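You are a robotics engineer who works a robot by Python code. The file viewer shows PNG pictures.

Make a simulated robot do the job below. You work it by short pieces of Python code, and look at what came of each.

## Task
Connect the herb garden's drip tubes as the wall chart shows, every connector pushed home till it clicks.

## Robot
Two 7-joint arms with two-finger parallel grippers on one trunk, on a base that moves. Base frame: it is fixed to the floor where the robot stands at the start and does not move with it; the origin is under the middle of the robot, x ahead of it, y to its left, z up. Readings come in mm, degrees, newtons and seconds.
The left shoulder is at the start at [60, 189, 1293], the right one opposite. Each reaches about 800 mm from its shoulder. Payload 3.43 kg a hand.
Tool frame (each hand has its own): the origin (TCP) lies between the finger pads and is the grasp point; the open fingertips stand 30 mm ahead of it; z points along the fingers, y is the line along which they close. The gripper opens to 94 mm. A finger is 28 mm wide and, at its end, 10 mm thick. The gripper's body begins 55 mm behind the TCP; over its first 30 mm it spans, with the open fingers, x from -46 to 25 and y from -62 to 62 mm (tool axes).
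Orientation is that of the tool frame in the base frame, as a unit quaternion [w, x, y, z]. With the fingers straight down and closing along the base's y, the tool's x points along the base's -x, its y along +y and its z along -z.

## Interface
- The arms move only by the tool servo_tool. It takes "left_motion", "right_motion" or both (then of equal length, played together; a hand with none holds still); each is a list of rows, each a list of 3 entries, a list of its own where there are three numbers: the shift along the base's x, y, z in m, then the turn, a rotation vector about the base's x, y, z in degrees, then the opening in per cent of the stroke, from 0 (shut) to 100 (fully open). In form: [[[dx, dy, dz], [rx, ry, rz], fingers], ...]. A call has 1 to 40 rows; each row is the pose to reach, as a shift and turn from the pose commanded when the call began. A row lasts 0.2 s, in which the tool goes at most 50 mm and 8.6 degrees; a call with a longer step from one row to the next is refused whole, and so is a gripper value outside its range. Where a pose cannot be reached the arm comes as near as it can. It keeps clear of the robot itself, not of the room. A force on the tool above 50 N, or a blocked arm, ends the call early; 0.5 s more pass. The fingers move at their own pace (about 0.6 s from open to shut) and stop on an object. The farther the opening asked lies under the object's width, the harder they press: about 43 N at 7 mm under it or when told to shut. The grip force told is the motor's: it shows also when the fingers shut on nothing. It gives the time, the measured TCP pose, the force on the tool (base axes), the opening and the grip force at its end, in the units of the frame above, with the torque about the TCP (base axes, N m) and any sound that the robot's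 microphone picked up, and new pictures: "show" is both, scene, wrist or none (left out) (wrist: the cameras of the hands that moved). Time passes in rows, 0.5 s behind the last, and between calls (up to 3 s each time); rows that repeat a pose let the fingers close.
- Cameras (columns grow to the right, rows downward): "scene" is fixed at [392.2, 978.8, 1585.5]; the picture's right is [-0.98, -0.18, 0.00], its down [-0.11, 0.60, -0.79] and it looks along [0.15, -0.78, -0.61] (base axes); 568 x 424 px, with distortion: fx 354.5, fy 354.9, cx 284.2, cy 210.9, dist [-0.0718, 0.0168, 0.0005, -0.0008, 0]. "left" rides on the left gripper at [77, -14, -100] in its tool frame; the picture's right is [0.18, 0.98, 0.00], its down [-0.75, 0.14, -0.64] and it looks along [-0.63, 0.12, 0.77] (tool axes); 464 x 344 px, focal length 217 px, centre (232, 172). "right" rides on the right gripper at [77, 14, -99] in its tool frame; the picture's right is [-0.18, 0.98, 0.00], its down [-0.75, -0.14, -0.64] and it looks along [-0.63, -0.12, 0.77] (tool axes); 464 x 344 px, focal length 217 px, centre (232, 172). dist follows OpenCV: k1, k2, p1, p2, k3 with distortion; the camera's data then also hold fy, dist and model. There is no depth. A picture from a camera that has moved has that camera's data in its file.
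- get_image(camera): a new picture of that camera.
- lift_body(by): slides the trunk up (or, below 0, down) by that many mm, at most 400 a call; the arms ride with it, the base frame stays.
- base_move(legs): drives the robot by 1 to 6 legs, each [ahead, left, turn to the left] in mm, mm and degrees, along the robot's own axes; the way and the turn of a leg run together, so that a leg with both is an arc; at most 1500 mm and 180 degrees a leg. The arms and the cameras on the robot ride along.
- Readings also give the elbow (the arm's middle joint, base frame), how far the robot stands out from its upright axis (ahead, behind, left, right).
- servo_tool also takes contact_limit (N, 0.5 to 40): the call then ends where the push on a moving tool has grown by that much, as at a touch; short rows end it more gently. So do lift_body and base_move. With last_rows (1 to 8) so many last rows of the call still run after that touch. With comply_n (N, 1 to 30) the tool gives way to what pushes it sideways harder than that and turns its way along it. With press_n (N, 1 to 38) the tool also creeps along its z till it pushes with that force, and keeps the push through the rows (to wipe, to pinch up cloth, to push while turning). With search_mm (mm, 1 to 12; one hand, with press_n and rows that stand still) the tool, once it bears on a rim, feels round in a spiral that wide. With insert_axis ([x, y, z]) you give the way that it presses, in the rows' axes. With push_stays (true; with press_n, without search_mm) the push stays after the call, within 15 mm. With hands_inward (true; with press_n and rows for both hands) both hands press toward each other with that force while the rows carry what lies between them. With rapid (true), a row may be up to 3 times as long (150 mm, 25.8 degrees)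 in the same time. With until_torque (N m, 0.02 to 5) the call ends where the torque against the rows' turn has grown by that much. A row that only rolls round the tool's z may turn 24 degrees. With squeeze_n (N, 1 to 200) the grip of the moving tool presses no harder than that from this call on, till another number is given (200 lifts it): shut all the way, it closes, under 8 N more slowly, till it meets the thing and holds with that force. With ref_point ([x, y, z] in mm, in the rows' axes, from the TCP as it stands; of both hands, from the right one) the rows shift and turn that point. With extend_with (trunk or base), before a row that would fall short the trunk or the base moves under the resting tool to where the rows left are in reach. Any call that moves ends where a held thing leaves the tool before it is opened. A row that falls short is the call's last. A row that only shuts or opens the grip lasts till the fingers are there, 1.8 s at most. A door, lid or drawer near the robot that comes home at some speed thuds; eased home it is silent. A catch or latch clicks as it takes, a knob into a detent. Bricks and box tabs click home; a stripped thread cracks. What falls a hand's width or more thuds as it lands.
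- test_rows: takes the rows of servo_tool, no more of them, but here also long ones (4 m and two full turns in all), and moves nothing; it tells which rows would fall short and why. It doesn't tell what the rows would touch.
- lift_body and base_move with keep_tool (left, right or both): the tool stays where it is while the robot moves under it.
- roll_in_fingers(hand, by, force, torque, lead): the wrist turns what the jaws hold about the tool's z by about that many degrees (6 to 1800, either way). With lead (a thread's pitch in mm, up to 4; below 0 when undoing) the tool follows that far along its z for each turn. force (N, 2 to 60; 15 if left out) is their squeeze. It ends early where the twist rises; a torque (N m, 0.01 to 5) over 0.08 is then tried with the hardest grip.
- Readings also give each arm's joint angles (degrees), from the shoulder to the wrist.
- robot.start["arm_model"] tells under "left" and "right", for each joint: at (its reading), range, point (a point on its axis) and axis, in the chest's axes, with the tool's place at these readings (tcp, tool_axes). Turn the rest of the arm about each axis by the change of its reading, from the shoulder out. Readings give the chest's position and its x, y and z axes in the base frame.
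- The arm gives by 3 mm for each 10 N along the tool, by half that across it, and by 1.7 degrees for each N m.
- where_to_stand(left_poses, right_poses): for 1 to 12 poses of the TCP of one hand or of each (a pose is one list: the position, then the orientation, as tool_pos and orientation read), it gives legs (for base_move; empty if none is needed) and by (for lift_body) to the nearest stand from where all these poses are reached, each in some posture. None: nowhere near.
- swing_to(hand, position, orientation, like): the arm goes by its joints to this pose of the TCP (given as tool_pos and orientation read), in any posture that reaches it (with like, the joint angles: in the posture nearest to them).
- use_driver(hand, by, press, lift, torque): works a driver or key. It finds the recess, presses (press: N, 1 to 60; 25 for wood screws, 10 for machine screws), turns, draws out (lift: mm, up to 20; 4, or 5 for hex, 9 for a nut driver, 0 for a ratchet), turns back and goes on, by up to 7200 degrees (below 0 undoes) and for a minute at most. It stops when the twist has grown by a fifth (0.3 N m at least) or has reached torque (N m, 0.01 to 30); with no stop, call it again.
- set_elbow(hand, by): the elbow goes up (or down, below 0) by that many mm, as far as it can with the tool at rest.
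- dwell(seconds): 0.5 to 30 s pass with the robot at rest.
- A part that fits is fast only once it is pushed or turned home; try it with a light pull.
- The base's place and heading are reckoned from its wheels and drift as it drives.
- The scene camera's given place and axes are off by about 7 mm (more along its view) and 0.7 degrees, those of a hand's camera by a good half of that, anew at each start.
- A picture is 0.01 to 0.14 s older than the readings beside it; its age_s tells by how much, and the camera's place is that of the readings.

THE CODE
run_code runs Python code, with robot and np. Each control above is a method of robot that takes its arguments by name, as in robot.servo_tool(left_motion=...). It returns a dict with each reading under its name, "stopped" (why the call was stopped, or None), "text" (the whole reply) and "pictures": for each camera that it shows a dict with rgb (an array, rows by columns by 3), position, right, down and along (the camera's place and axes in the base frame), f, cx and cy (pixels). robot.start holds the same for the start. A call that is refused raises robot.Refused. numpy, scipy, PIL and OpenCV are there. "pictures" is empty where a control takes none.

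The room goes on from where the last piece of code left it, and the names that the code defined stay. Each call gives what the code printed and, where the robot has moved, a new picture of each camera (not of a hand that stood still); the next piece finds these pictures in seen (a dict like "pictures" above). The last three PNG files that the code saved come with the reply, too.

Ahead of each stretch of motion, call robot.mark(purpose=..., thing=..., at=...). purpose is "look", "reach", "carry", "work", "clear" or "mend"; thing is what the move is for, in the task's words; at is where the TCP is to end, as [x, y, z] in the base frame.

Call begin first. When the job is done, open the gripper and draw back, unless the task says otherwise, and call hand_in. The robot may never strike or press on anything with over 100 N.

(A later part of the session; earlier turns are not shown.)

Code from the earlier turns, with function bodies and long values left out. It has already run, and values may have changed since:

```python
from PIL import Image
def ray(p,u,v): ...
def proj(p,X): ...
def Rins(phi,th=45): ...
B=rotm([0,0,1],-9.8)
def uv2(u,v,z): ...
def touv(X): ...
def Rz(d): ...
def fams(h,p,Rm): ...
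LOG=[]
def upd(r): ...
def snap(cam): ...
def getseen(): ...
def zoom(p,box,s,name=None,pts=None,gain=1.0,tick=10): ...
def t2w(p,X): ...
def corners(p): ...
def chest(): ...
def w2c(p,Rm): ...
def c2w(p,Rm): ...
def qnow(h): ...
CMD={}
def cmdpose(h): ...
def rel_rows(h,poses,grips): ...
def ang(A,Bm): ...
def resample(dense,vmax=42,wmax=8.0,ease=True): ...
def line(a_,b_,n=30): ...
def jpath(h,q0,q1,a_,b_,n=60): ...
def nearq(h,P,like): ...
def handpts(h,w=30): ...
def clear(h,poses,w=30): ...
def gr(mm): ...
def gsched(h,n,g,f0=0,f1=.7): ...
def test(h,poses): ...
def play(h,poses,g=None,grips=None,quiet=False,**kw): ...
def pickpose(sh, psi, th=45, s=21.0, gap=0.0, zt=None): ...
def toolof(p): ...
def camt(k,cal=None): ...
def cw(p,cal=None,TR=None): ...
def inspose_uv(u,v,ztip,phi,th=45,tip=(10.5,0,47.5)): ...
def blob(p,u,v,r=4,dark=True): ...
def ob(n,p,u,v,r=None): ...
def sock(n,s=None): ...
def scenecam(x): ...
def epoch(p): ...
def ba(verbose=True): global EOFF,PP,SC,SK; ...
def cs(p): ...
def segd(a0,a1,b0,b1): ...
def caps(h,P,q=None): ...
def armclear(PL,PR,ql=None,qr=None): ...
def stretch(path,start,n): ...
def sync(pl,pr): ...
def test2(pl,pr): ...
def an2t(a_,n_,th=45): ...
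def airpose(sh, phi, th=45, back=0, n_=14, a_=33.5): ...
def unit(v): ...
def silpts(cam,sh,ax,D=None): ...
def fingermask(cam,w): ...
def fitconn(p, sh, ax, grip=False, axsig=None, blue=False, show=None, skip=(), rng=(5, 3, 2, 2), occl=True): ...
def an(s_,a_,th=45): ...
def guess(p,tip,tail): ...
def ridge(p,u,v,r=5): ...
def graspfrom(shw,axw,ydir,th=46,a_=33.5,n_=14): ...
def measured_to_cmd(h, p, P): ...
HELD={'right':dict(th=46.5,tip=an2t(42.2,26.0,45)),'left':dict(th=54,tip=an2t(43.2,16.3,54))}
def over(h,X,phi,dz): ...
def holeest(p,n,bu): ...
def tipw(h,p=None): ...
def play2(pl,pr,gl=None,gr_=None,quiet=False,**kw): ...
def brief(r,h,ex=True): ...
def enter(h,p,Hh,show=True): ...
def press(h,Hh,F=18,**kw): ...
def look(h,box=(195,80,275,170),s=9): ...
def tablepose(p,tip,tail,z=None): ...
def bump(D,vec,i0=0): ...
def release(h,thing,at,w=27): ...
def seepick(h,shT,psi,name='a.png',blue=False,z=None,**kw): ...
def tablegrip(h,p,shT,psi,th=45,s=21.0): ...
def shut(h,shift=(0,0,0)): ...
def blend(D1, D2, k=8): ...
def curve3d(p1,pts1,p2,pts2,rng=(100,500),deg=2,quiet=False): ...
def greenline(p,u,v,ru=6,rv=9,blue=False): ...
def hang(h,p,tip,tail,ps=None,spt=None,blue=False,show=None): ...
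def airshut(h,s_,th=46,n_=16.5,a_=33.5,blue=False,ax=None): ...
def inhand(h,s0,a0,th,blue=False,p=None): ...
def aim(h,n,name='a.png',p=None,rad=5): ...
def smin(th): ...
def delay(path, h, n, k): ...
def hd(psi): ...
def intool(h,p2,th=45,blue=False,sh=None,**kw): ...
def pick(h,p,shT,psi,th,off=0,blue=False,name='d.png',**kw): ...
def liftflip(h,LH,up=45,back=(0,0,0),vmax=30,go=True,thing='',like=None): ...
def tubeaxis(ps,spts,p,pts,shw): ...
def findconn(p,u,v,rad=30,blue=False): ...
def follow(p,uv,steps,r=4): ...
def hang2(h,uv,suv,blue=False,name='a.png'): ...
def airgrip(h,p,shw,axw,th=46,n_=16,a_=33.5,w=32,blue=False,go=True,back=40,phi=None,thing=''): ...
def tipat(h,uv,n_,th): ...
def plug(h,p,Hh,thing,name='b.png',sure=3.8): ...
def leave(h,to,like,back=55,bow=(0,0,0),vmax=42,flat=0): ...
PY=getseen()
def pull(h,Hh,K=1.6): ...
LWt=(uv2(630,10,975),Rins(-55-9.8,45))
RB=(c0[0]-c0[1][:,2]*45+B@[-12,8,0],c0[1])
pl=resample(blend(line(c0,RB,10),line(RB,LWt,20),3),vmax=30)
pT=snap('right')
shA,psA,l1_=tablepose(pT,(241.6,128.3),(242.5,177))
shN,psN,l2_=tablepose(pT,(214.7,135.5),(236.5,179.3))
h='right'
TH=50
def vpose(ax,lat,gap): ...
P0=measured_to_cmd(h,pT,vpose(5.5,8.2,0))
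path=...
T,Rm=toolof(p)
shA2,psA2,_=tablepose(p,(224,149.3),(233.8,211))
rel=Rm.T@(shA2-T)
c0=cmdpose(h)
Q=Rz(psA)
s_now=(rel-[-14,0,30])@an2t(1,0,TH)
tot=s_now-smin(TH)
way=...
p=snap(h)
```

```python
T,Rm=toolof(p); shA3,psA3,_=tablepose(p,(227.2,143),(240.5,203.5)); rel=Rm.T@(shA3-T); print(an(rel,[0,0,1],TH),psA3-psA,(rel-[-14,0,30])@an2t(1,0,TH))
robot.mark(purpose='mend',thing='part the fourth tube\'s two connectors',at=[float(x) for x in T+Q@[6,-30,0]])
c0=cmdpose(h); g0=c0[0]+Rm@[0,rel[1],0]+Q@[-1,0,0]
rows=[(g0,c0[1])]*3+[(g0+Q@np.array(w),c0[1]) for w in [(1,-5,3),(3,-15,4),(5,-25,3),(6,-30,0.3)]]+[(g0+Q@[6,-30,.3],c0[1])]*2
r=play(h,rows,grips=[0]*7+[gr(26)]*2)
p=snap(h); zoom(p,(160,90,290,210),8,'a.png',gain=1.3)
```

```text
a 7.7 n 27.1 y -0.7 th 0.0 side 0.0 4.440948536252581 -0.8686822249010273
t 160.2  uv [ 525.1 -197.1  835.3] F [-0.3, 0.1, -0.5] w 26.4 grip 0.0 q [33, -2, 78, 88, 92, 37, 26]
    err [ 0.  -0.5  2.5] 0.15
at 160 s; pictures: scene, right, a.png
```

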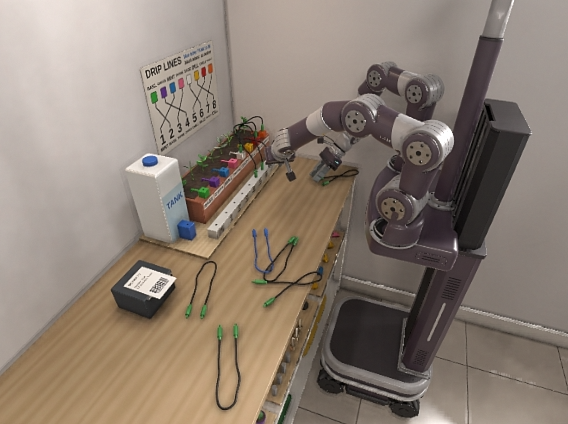

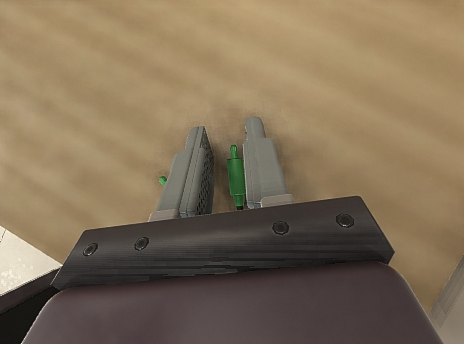

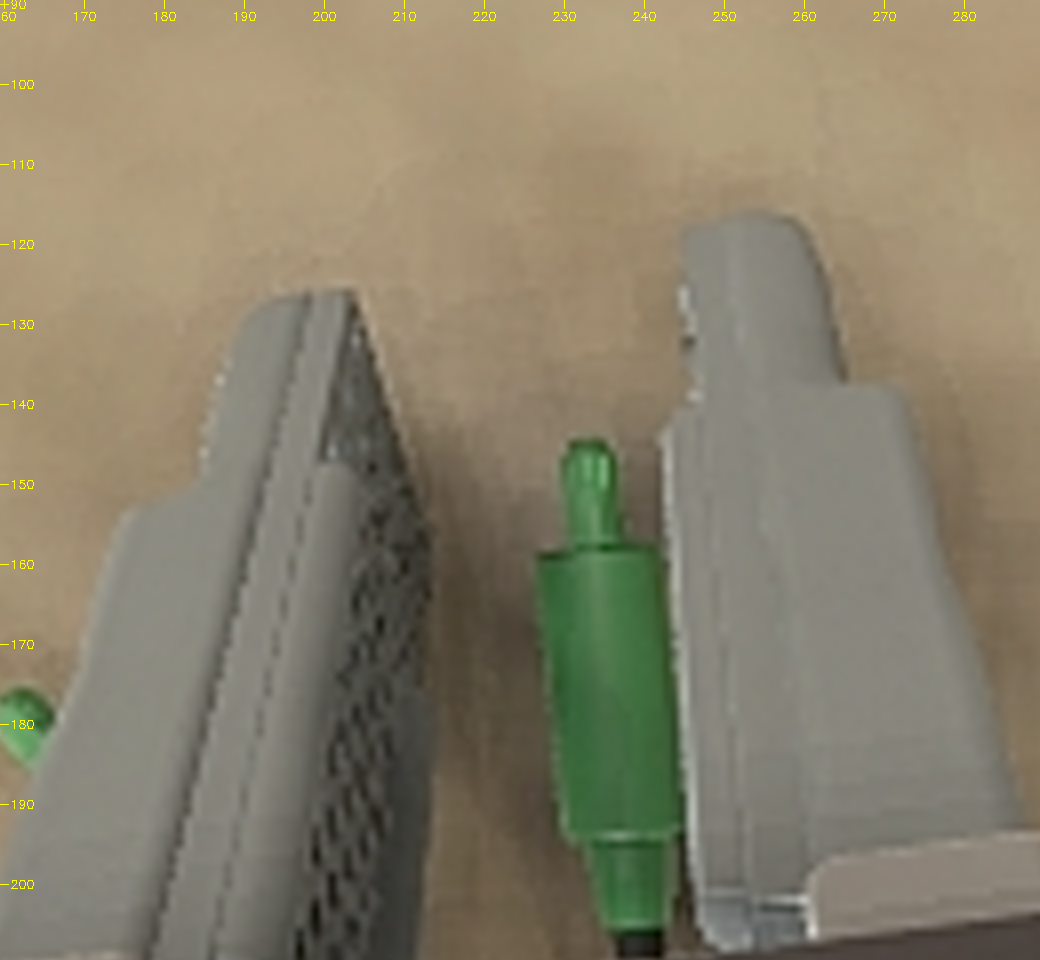

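```python
shA4,psA4,ln=tablepose(p,(232.7,143.7),(239,205.3)); print(touv(shA4),psA4+9.8,ln)
robot.mark(purpose='reach',thing='fourth black tube, connector for DILL',at=[float(x) for x in pickpose(shA4,psA4,TH,smin(TH))[0]])
def tablegrip(h,p,shT,psi,th=45,s=21.0):
    pk=measured_to_cmd(h,p,pickpose(shT,psi,th=th,s=s))
    r=play(h,resample(line(cmdpose(h),(pk[0]+[0,0,3],pk[1])),vmax=14),quiet=True)
    c0=cmdpose(h); r=play(h,resample(line(c0,(pk[0]+[0,0,-5],pk[1])),vmax=1.3,ease=False),contact_limit=3,quiet=True); brief(r,h,False)
    p2=snap(h); T,Rm=toolof(p2); print('corner z %.1f'%(T+Rm@[-14,0,30])[2])
    return p2
pick(h,p,shA4,psA4,TH)
```

```text
[ 531.4 -194.6  806.1] 32.52330550562658 44.21381779151409
t 162.7 STOP uv [ 505.6 -210.4  831.4] F [0.8, 0.2, 0.0] w 26.4 grip 0.1 q [38, -5, 80, 90, 92, 37, 23]
corner z 800.5
in tool a 30.3 n 27.4 y -0.0 th 53.4 side 0.5 | on bench plane a 30.1 n 26.1 y 0.1 th 53.4 side 0.5 s 21.5 (35, 0.41, {'rear': 0.32, 'tip': 0.13, 'tail': -0.39, 'end': -0.06, 'sh': -0.07, 'body': 0.34})
t 163.4  uv [ 503.3 -212.4  833.3] F [0.0, 0.4, -0.4] w 10.3 grip 42.8 q [38, -4, 80, 90, 92, 37, 23]
at 163 s; pictures: scene, right, d.png
```

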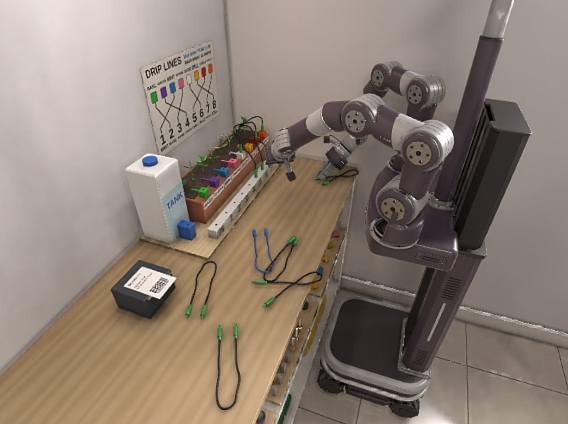

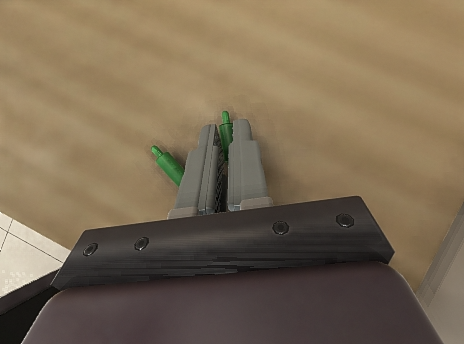

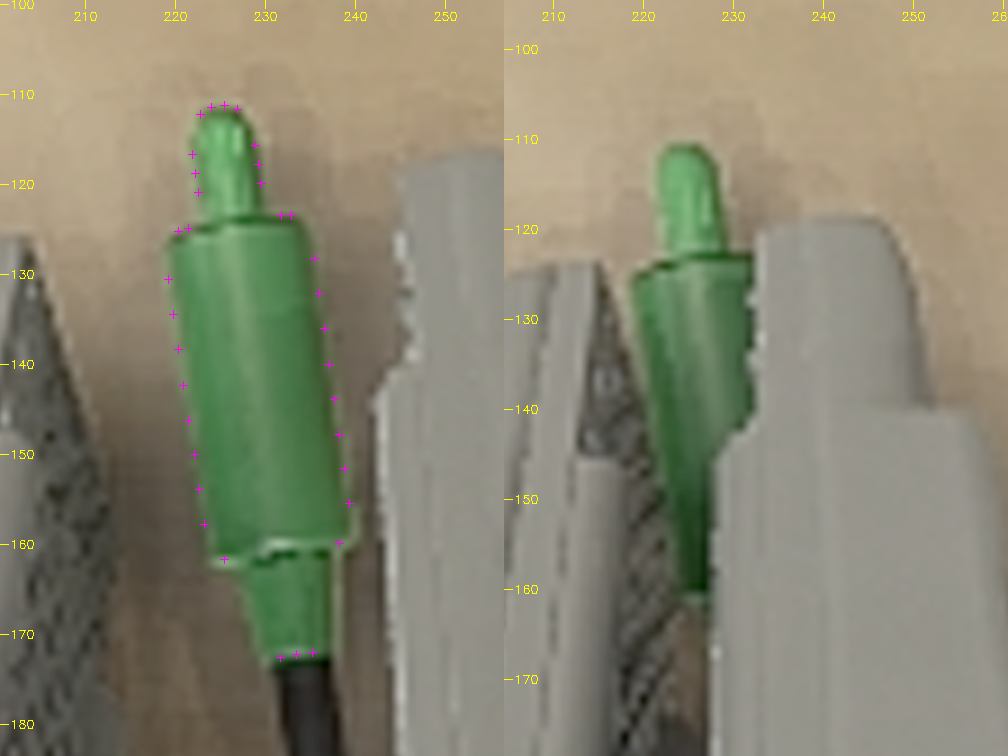

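```python
LH=over('right',uv2(600,-180,1104),12,0)
liftflip('right',LH,go=False)
```

```text
24 [([22, -10, 6, 128, 70, 28, -91], 8), ([22, -10, 6, 128, -110, -28, 89], 8)] {'table': (53, 0), 'wall': (42, 0)} 121 every row is in reach
[ 504.6 -211.   845.9] [0.85, 0.53, 0.02]
[ 511.  -208.6  901.3] [0.73, 0.68, -0.03]
[ 520.7 -205.1  938.7] [0.53, 0.83, -0.17]
[ 530.3 -201.5  976.2] [0.31, 0.88, -0.36]
[ 540.  -198.  1013.6] [0.12, 0.82, -0.56]
[ 549.6 -194.4 1051. ] [-0.01, 0.65, -0.76]
[ 559.3 -190.9 1088.5] [-0.07, 0.41, -0.91]
[ 568.9 -187.4 1125.9] [-0.04, 0.14, -0.99]
at 163 s; pictures: scene
```

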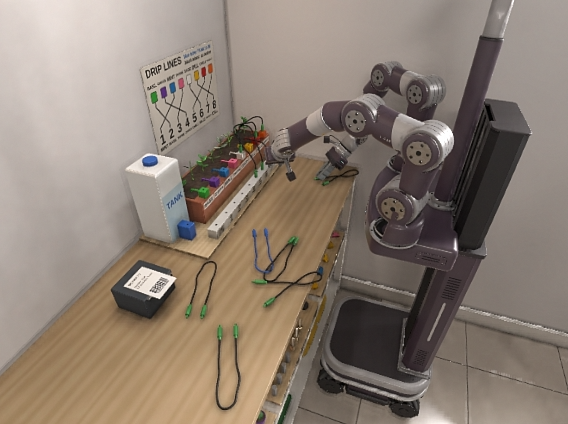

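```python
r=liftflip('right',LH,thing='fourth black tube, for DILL and port 8')
```

```text
24 [([22, -10, 6, 128, 70, 28, -91], 8), ([22, -10, 6, 128, -110, -28, 89], 8)] {'table': (53, 0), 'wall': (42, 0)} 121 every row is in reach
t 168.5  uv [ 573.9 -185.8 1145.4] F [0.3, 0.0, -0.3] w 10.3 grip 43.0 q [23, -19, 22, 119, 65, 29, -86]
    err [ 0.1 -0.3  0.8] 0.22
at 169 s; pictures: scene, right
```

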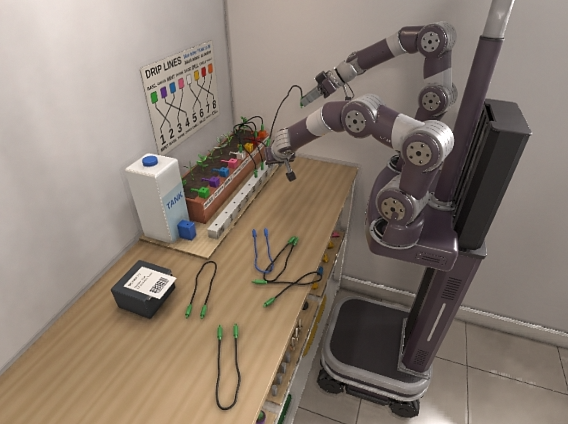

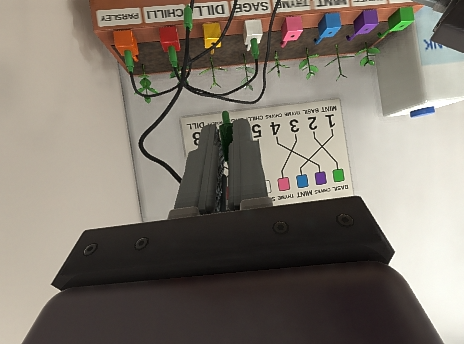

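```python
def overview(box=(205,70,345,230)):
    ps,pl_,pr_=snap('scene'),snap('left'),snap('right')
    zoom(ps,box,7,'a.png'); Image.fromarray(np.vstack([zoom(pl_,(0,0,464,230),2.5,tick=50),zoom(pr_,(0,0,464,230),2.5,tick=50)])).save('b.png'); return ps,pl_,pr_
ps,pl_,pr_=overview()
```

```text
at 171 s; pictures: a.png, b.png
```

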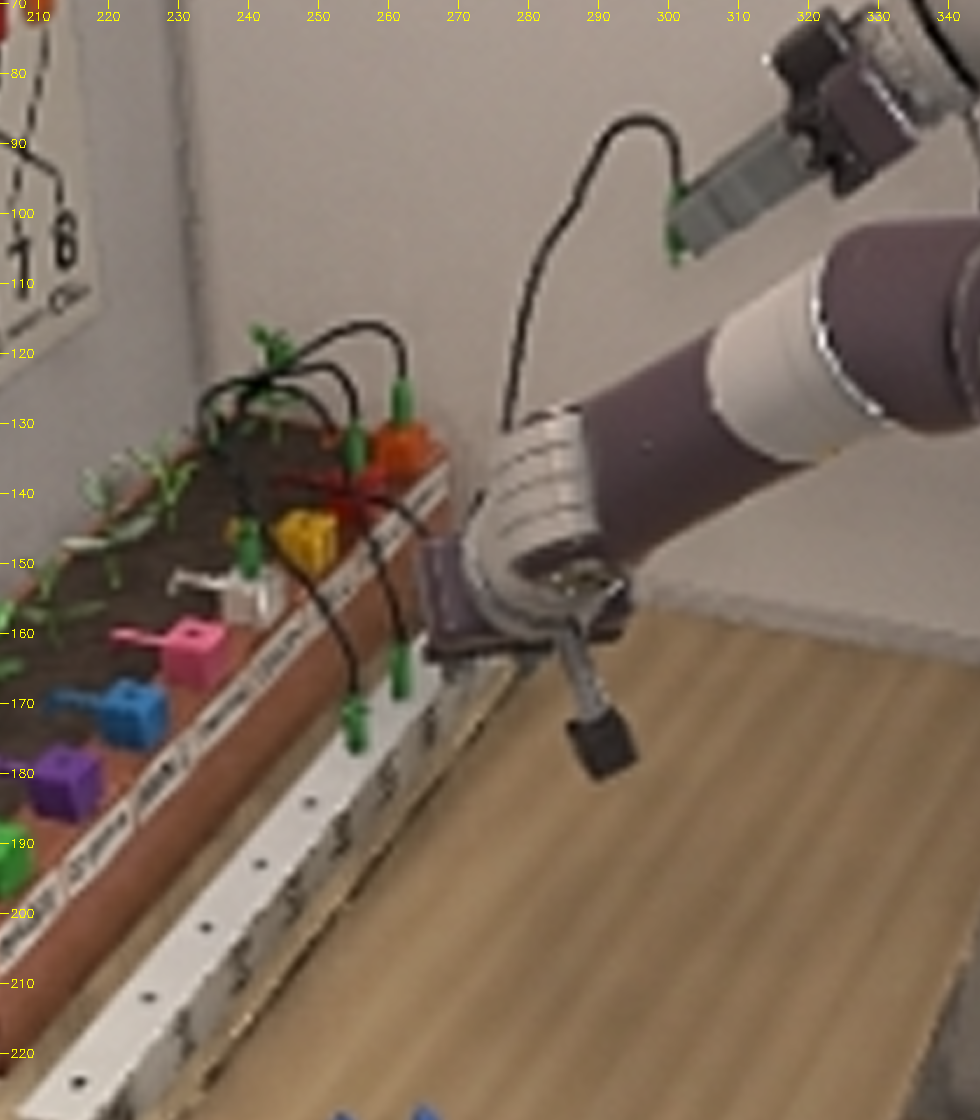

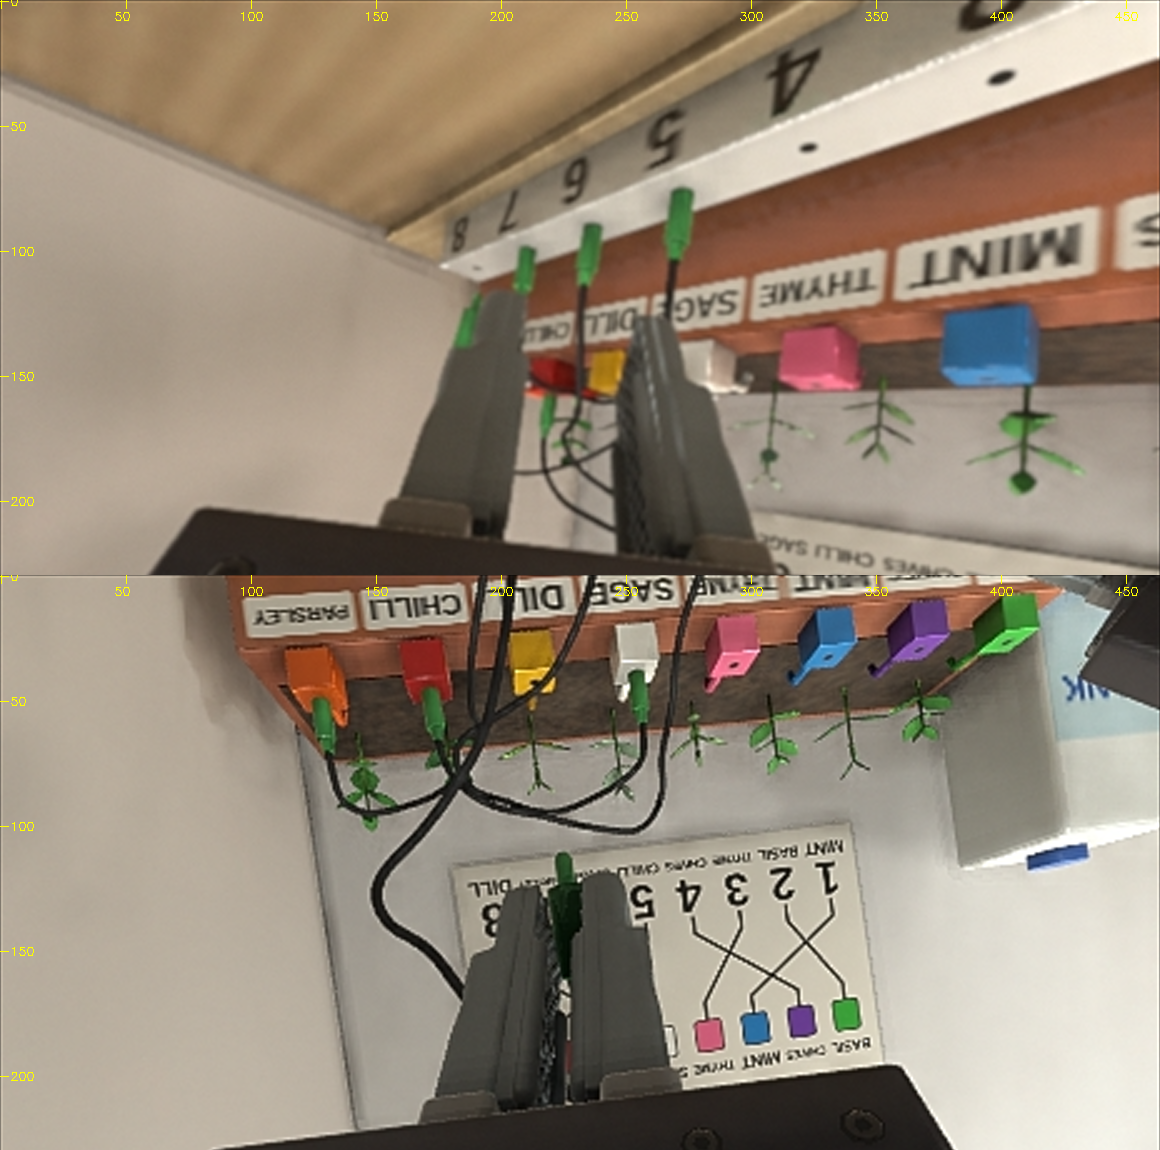

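```python
ps,pl_,pr_=snap('scene'),snap('left'),snap('right')
pts2=follow(pr_,(203,1),[0,8,8,8,8],4); print(pts2)
X=curve3d(pl_,[(189,120),(185,135)],pr_,pts2,rng=(200,450),deg=1)
X=curve3d(ps,follow(ps,(276.5,130),[0,-4,-4,-4,-4],3),pr_,pts2,rng=(1100,1500),deg=1)
Image.fromarray(np.hstack([zoom(pl_,(160,100,220,170),8),zoom(pr_,(170,0,260,70),8)])).save('a.png')
```

```text
[(204.96578857338355, 1.0), (203.77787934186472, 9.0), (202.45658584534732, 17.0), (201.21624266144815, 25.0), (199.1417910447761, 33.0)]
(189, 120) [ 691.4 -158.5  902.6] [213.7 -47.6] 0.1
(185, 135) [ 692.5 -165.2  922.7] [210.4 -28.6] 0.1
(278.03731343283584, 130.0) [ 692.4 -190.   999.2] [198.2  40.6] 0.0
(279.0, 126.0) [ 689.9 -194.7 1014.5] [195.8  53.3] 0.1
(279.4977106227106, 122.0) [ 689.4 -199.4 1029.4] [193.5  66.9] 0.0
(280.0, 118.0) [ 689.  -204.1 1044.1] [191.1  80.4] 0.0
(281.0, 114.0) [ 686.4 -208.6 1059.1] [188.7  93.4] 0.1
at 173 s; pictures: a.png
```

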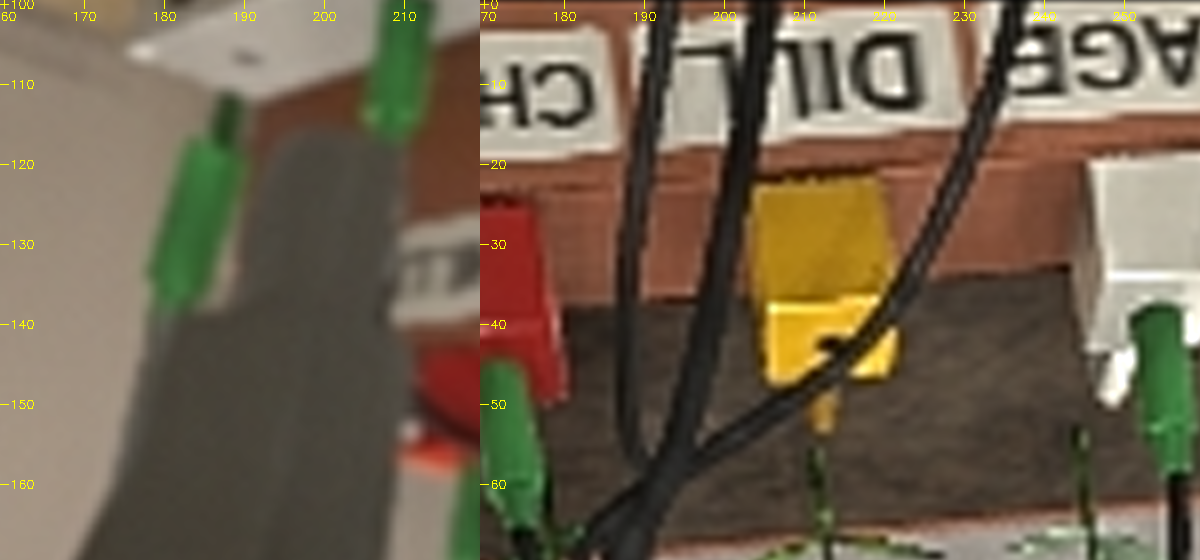

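```python
h='left'; Bsh=uv2(690,-160,900); Bax=unit(B@[.02,.3,-.95])
def pregrip(h,Bsh,Bax,phi,th=47,back=55,thing='',go=True,like=None):
    G=graspfrom(Bsh,Bax,Rins(phi-9.8)[:,1],th=th,n_=16); Pp=(G[0]-G[1]@an2t(0,back,th),G[1]); o='left' if h=='right' else 'right'
    c0=cmdpose(h); D=line(c0,Pp) if like is None else jpath(h,qnow(h),nearq(h,Pp,np.array(like)),c0,Pp)
    path=resample(D,vmax=30); t=test(h,path+[G]); ac=lambda P_:int(armclear(*((P_,cmdpose(o)) if h=='left' else (cmdpose(o),P_))))
    print(len(path),fams(h,*w2c(*G)),clear(h,path+[G],46),'arms',min(ac(P_) for P_ in path),ac(G),t)
    if go and 'every row' in t:
        robot.mark(purpose='reach',thing=thing,at=[float(x) for x in G[0]]); return play(h,path,g=gr(42))
r=pregrip(h,Bsh,Bax,-50,thing='fourth black tube, hanging connector for port 8')
```

```text
6 [([-41, 44, 22, 58, -9, 21, -8], 34)] {'manifold': (60, 6)} arms 47 14 every row is in reach
t 174.9  uv [ 644.8 -117.4  946.5] F [0.1, -0.5, 0.3] w 41.5 grip 0.0 q [-40, 34, 22, 78, -12, 12, -5]
    err [-0.1 -0.3 -1.2] 0.11
at 175 s; pictures: scene, left
```

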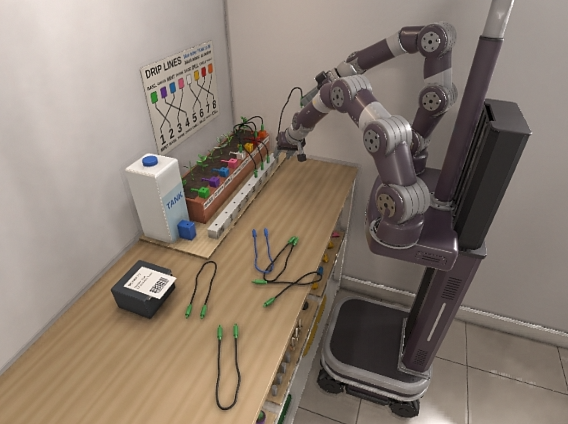

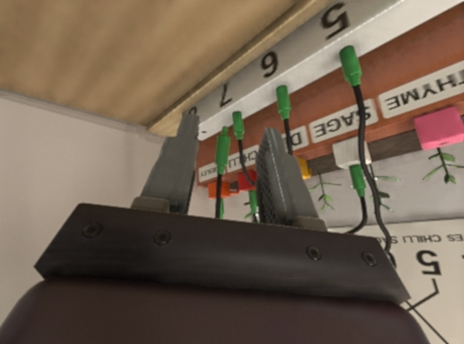

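```python
def hang3(h,uv,ouv,blue=False,name='a.png',osteps=(0,8,8,8,8,8)):
    o='left' if h=='right' else 'right'; p,po=snap(h),snap(o); tip,tail=findconn(p,*uv,blue=blue); print('tip',tip,'tail',tail); sh_=[]
    mono=hang(h,p,tip,tail,blue=blue,show=sh_); hp=follow(p,tail,[5,10,10,10,10],5); op=follow(po,ouv,osteps,4)
    X=curve3d(p,hp,po,op,rng=(100,350),deg=1); d=unit(X[0]-X[-1]); print('tube dir',np.round(touv(d),2).tolist(),'sh->tube',np.round(touv(unit(mono[0]-X[0])),2).tolist())
    im=zoom(po,(ouv[0]-42,0,ouv[0]+42,126),6,pts=op); Image.fromarray(np.hstack([sh_[0],im])).save(name); return p,mono,X
p,mono,X=hang3('left',proj(cs(snap('left')),Bsh-13*Bax),(205,1))
```

```text
tip [224.4 126.4] tail [219.3 174.5]
mono [ 691.5 -163.7  898.1] [-0.04, 0.32, -0.95] a 35.8 n 73.1 y -0.9 th 50.1 side -1.8 (35, 0.73, {'rear': 0.52, 'tip': -0.94, 'tail': -0.44, 'end': 0.12, 'sh': -0.2, 'body': 0.34})
(218.30530474040634, 180.0) [ 685.7 -169.5  938.4] [209.6 -20. ] 0.0
(218.05057955742888, 190.0) [ 687.3 -172.6  946.5] [207.8 -11.2] 0.1
(217.68248175182478, 200.0) [ 688.8 -175.7  954.8] [206.1  -2.5] 0.1
(217.42116182572613, 210.0) [ 690.4 -178.9  963.1] [204.4   6.3] 0.0
(216.83967112024666, 220.0) [ 691.5 -181.9  971.5] [202.8  14.8] 0.0
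tube dir [-0.16, 0.35, -0.92] sh->tube [0.14, 0.14, -0.98]
at 175 s; pictures: a.png
```

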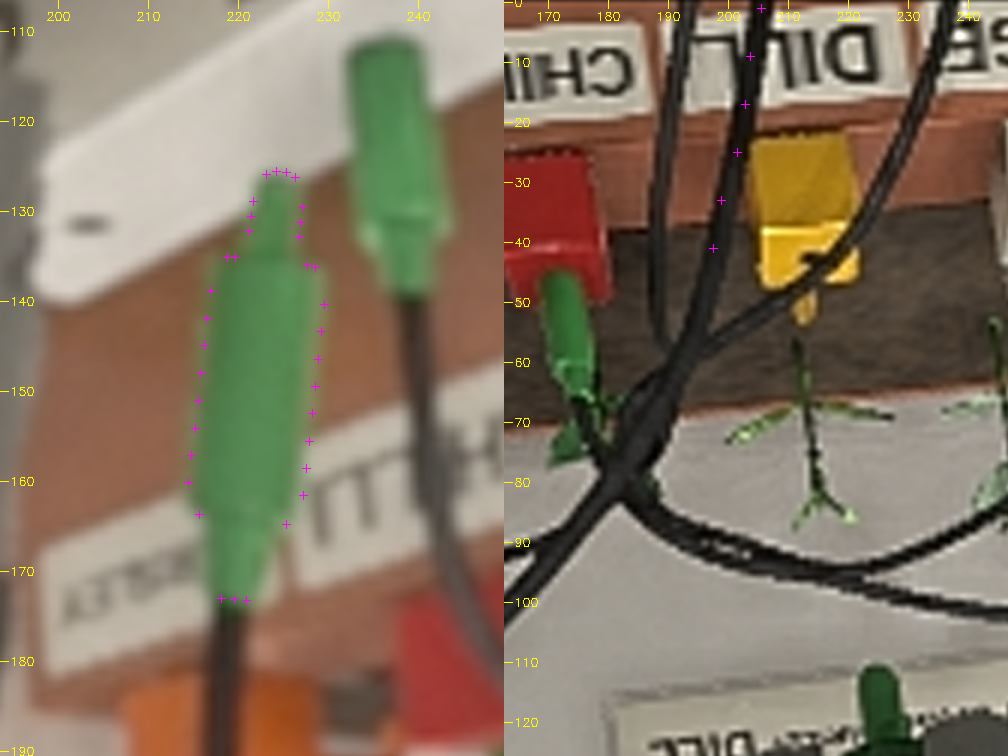

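```python
Bsh=mono[0]+B@[-3,3,1]; Bax=unit(B@[-.08,.33,-.94])
for th in (52,56):
    G=graspfrom(Bsh,Bax,toolof(p)[1][:,1],th=th,n_=17,a_=32.5); print(th,armclear(G,cmdpose('right'),nearq('left',G,qnow('left')),qnow('right')))
res=airgrip('left',p,Bsh,Bax,th=54,n_=17,a_=32.5,w=34,back=30,thing='fourth black tube, hanging connector for port 8')
```

```text
52 17.821802997397043
56 29.332015849677248
5 arms 23 {'manifold': (59, 4)}
every row is in reach
t 176.4  uv [ 680.4 -158.1  935.2] F [-0.4, 0.2, -0.4] w 33.7 grip 0.1 q [-40, 47, 15, 64, 0, 17, -14]
expected a 33.3 n 16.7 y -0.5 th 53.9 side -0.1 | fit a 32.1 n 20.7 y 0.2 th 53.1 side 0.6 (35, 0.46, {'rear': 0.32, 'tip': -0.2, 'tail': -0.29, 'end': 0.09, 'sh': -0.22, 'body': 0.4})
at 176 s; pictures: scene, left, b.png
```

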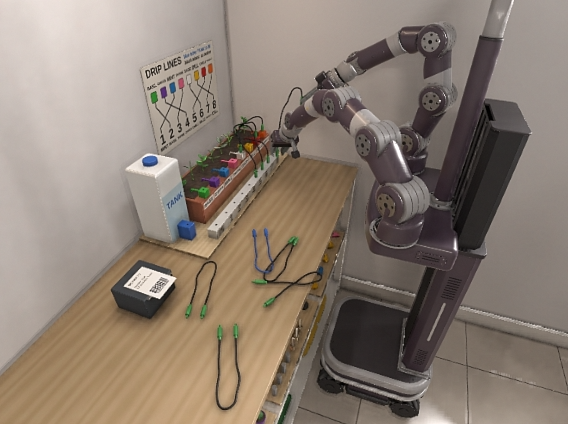

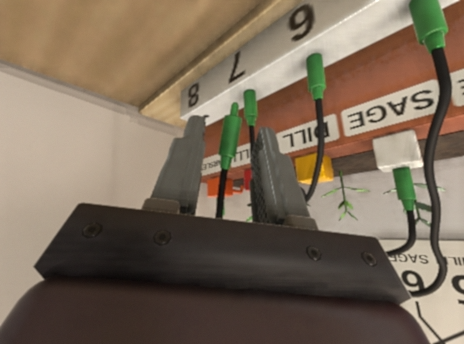

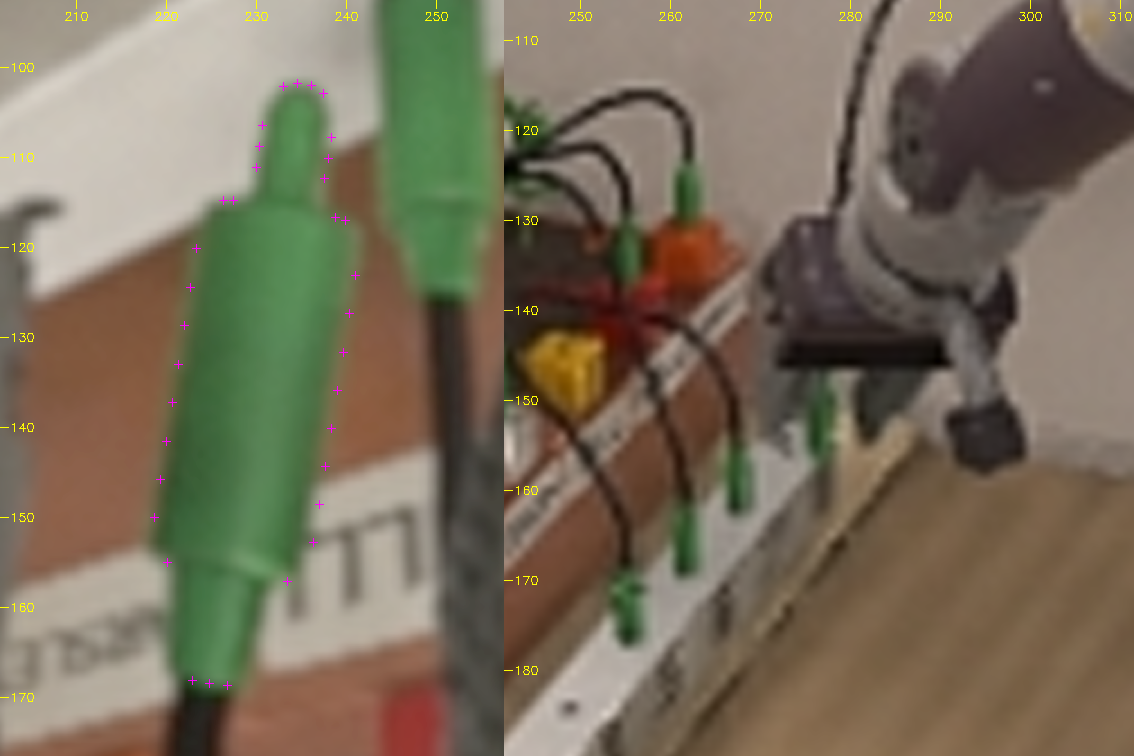

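```python
h='left'; pl0=snap('left'); pr0=snap('right')
sB,aB,sh_=airshut(h,res[0],th=53,n_=19,a_=32.0); pq=LOG[-1]
tp=proj(camt(h),sB+9.9*aB); HELD[h]=dict(th=53,tip=tipat(h,tp,19,53)); print(tp,an(HELD[h]['tip'],[0,0,1],53))
def poly3d(p1,pts1,p2,poly2,rng=(80,500)):
    c1,c2=cs(p1),cs(p2); poly2=np.array(poly2,float); dense=np.concatenate([np.linspace(a_,b_,30) for a_,b_ in zip(poly2[:-1],poly2[1:])]); out=[]
    for u,v in pts1:
        o,d=ray(c1,u,v); t=np.arange(*rng,.5); X=o+t[:,None]*d; e=np.linalg.norm(proj(c2,X)[:,None]-dense[None],axis=2).min(1); j=np.argmin(e); out.append(X[j]); print((u,v),touv(X[j]),round(e[j],1))
    return np.array(out)
py=PY['right']
zoom(py,(220,0,464,230),5,'a.png',tick=20); zoom(pr0,(120,0,300,120),7,'b.png',tick=10); zoom(pl0,(230,80,464,260),5,'c.png',tick=20)
```

```text
t 177.5  uv [ 682.  -159.1  933.5] F [-0.3, 0.2, -0.8] w 10.4 grip 43.2 q [-40, 47, 15, 64, 0, 17, -14]
in hand a 33.6 n 25.9 y 0.7 th 53.0 side 0.2 (14, 0.34, {'end': -0.01, 'sh': -0.05, 'tip': -0.08})
[235.2 102.5] a 41.7 n 19.0 y 0.2 th 0.0 side 0.0
at 178 s; pictures: scene, left, a.png, b.png, c.png
```

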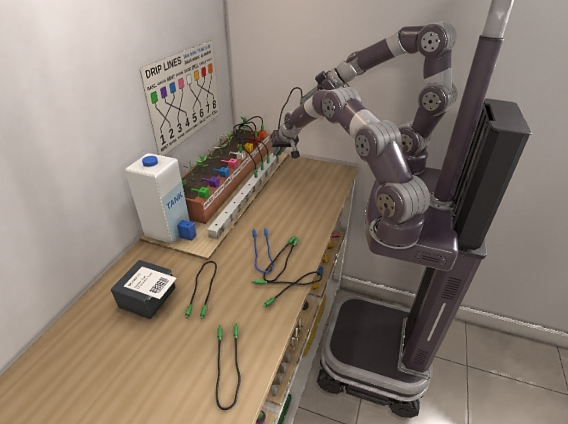

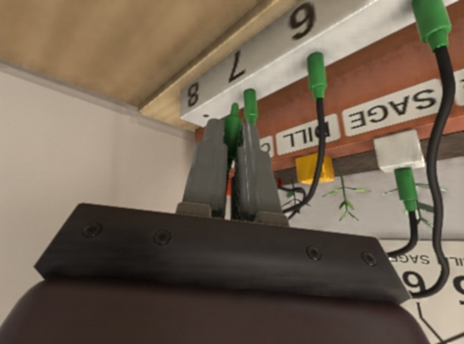

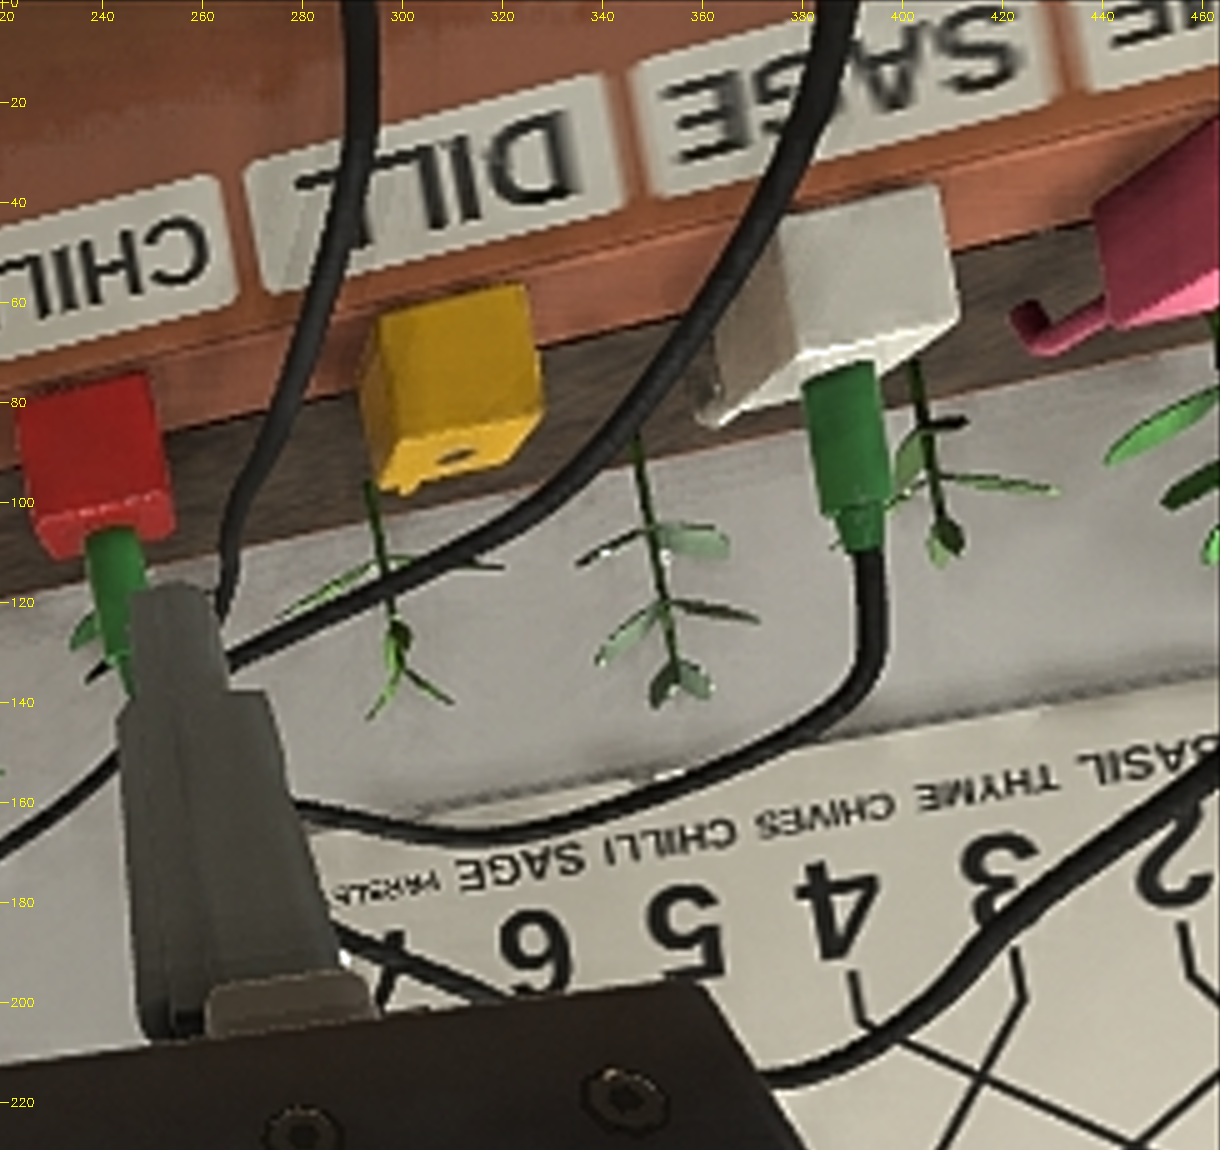

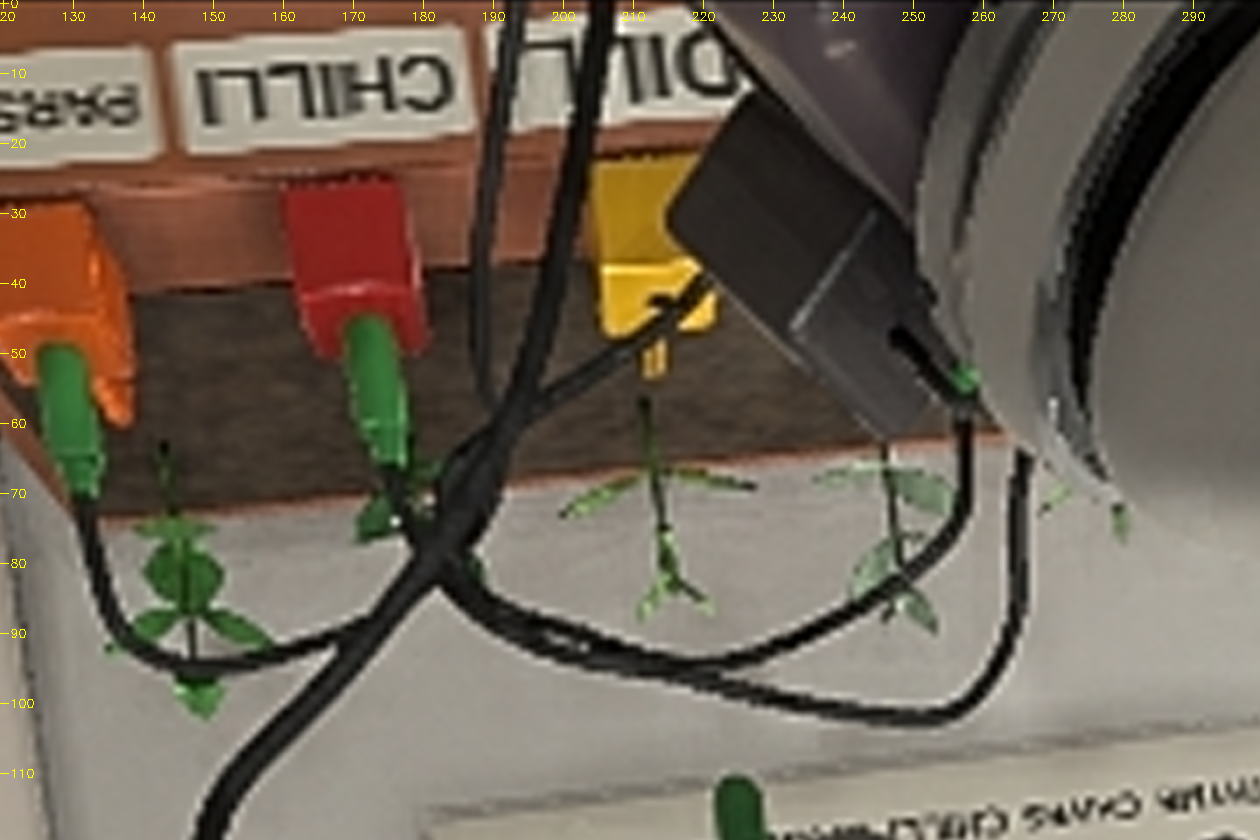

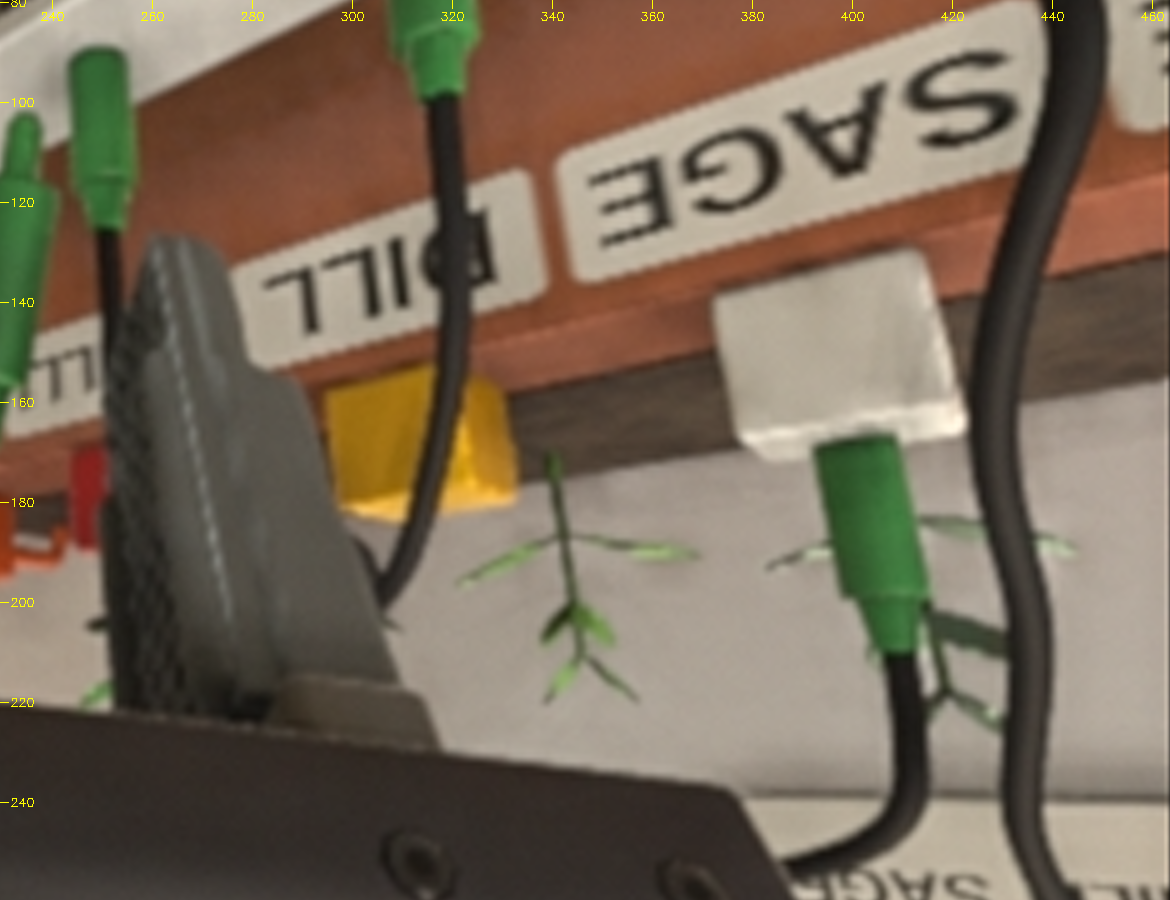

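```python
t6r=[(236,0),(231,18),(223,36),(215,45),(205,52),(196,58),(186,66),(181,74),(184,84),(194,91),(210,94),(225,93),(243,86),(255,77),(257,62)]
print('tube6'); X6=poly3d(py,[(386,5),(376,36),(358,66),(340,90),(320,105),(300,115),(268,131)],pr0,t6r[:9])
print('tube6 return'); X6b=poly3d(py,[(280,161),(315,166),(350,159),(385,142),(393,120)],pr0,t6r[8:])
print('tube7'); X7=poly3d(py,[(291,10),(289,40),(281,65),(272,88),(266,105)],pr0,[(193,0),(190,20),(188,40),(189,55),(191,62),(188,75)])
print('tube5'); X5=poly3d(ps,[(255,124),(250,122),(243,124),(236,125),(233,130),(237,138),(245,148),(252,157)],pr0,[(176,68),(182,79),(192,88),(210,94),(230,99),(253,102),(262,95),(265,80),(266,60),(270,30),(278,0)],rng=(1100,1600))
```

```text
tube6
(386, 5) [ 756.6 -120.8  897.3] 8.2
(376, 36) [ 754.  -131.9  917.7] 0.2
(358, 66) [ 767.4 -140.2  930.3] 0.2
(340, 90) [ 782.3 -150.   941. ] 0.2
(320, 105) [ 794.8 -163.9  946.9] 0.1
(300, 115) [ 806.6 -180.   949.7] 0.2
(268, 131) [ 830.6 -211.1  954.8] 0.1
tube6 return
(280, 161) [ 874.1 -200.8  988.4] 0.1
(315, 166) [ 858.  -163.4 1001.7] 0.1
(350, 159) [ 845.8 -128.6 1000.2] 0.0
(385, 142) [833.8 -97.3 988.7] 0.2
(393, 120) [823.1 -92.3 969.3] 0.1
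tube7
(291, 10) [ 797.9 -173.3  855.3] 12.6
(289, 40) [ 752.  -189.   906.4] 0.1
(281, 65) [ 768.2 -195.   915.5] 0.1
(272, 88) [ 797.4 -202.2  921.6] 0.1
(266, 105) [ 845.8 -207.5  922.4] 0.0
tube5
(255, 124) [ 804.5 -218.7  996.7] 0.1
(250, 122) [ 803.9 -172.2 1024. ] 0.1
(243, 124) [ 804.  -111.1 1040.2] 0.0
(236, 125) [ 855.4 -150.1 1012.9] 0.0
(233, 130) [ 912.6 -225.1  951.5] 0.1
(237, 138) [818.7 -81.5 993.2] 0.2
(245, 148) [786.6 -79.4 957.3] 0.5
(252, 157) [756.  -72.9 927.2] 0.3
at 178 s; pictures: none, as the robot has not moved
```

```python
HELD['right']['tip']=tipat('right',(224.7,110.3),HELD['right']['tip']@an2t(0,1,51)-.5,51); print(an(HELD['right']['tip'],[0,0,1],51))
Y=sock('yellow'); PH=6
RO=over('right',Y-32*hd(PH-9.8),PH,7); mid=over('right',Y-95*hd(PH-9.8),PH,35); LW=over('left',uv2(690,25,905),-50,0)
print(fams('right',*w2c(*RO)),armclear(LW,over('right',Y,PH,-10)))
pr=resample(blend(line(cmdpose('right'),mid,30),line(mid,RO,14),6),vmax=24); pr=[cmdpose('right')]*2+pr
pl=resample(line(cmdpose('left'),LW),vmax=28); pl=pl+[pl[-1]]*(len(pr)-len(pl))
test2(pl,pr); print([int(armclear(a_,b_)) for a_,b_ in zip(pl,pr)])
```

```text
a 40.2 n 26.3 y 0.3 th 0.0 side 0.0
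[([8, 19, 39, 82, 129, 14, -139], 32), ([8, 25, 25, 91, -43, -16, 32], 43)] 120.55852093701262
arms [65, 96, 135, 127, 123] L {'manifold': (59, 0)} R {'planter': (48, 13), 'drip': (33, 13)}
every row is in reach
[37, 65, 86, 89, 96, 111, 125, 135, 137, 130, 127, 127, 125, 123]
at 178 s; pictures: scene
```

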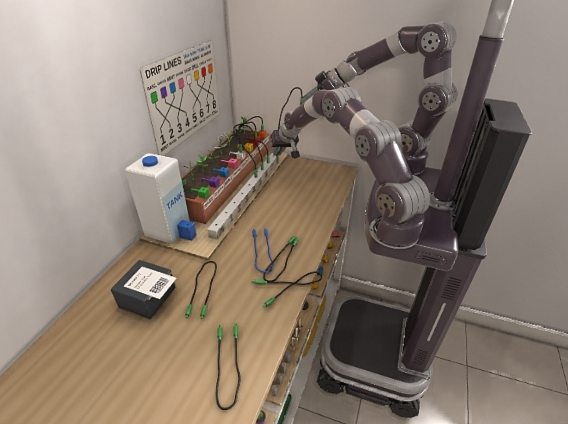

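```python
robot.mark(purpose='carry',thing='fourth black tube to DILL dripper',at=[float(x) for x in over('right',Y,PH,-9)[0]])
r=play2(pl,pr); p=snap('right'); c_=cs(p)
zoom(p,(160,60,310,190),7,'a.png',pts=[proj(c_,Y),proj(c_,tipw('right',p))],gain=1.3); print(touv(tipw('right',p)-Y),proj(c_,Y))
zoom(snap('scene'),(215,90,315,190),9,'b.png'); zoom(snap('left'),(100,70,300,220),5,'c.png',gain=1.3,tick=20)
```

```text
left t 180.8  uv [678.   40.1 946.4] F [0.4, -0.1, 0.1] w 10.4 grip 43.6 q [-13, -2, 85, 47, 84, 29, -108]
    err [ 0.4  0.6 -0.3] 0.1
right t 180.8  uv [ 756.7 -171.4  975.5] F [0.5, 0.4, 0.3] w 10.3 grip 43.2 q [8, 16, 41, 80, 125, 14, -135]
    err [-0.4 -1.2  0.3] 0.39
[-31.9  -4.3   8.1] [230.1 110.4]
at 182 s; pictures: scene, right, left, a.png, b.png, c.png
```

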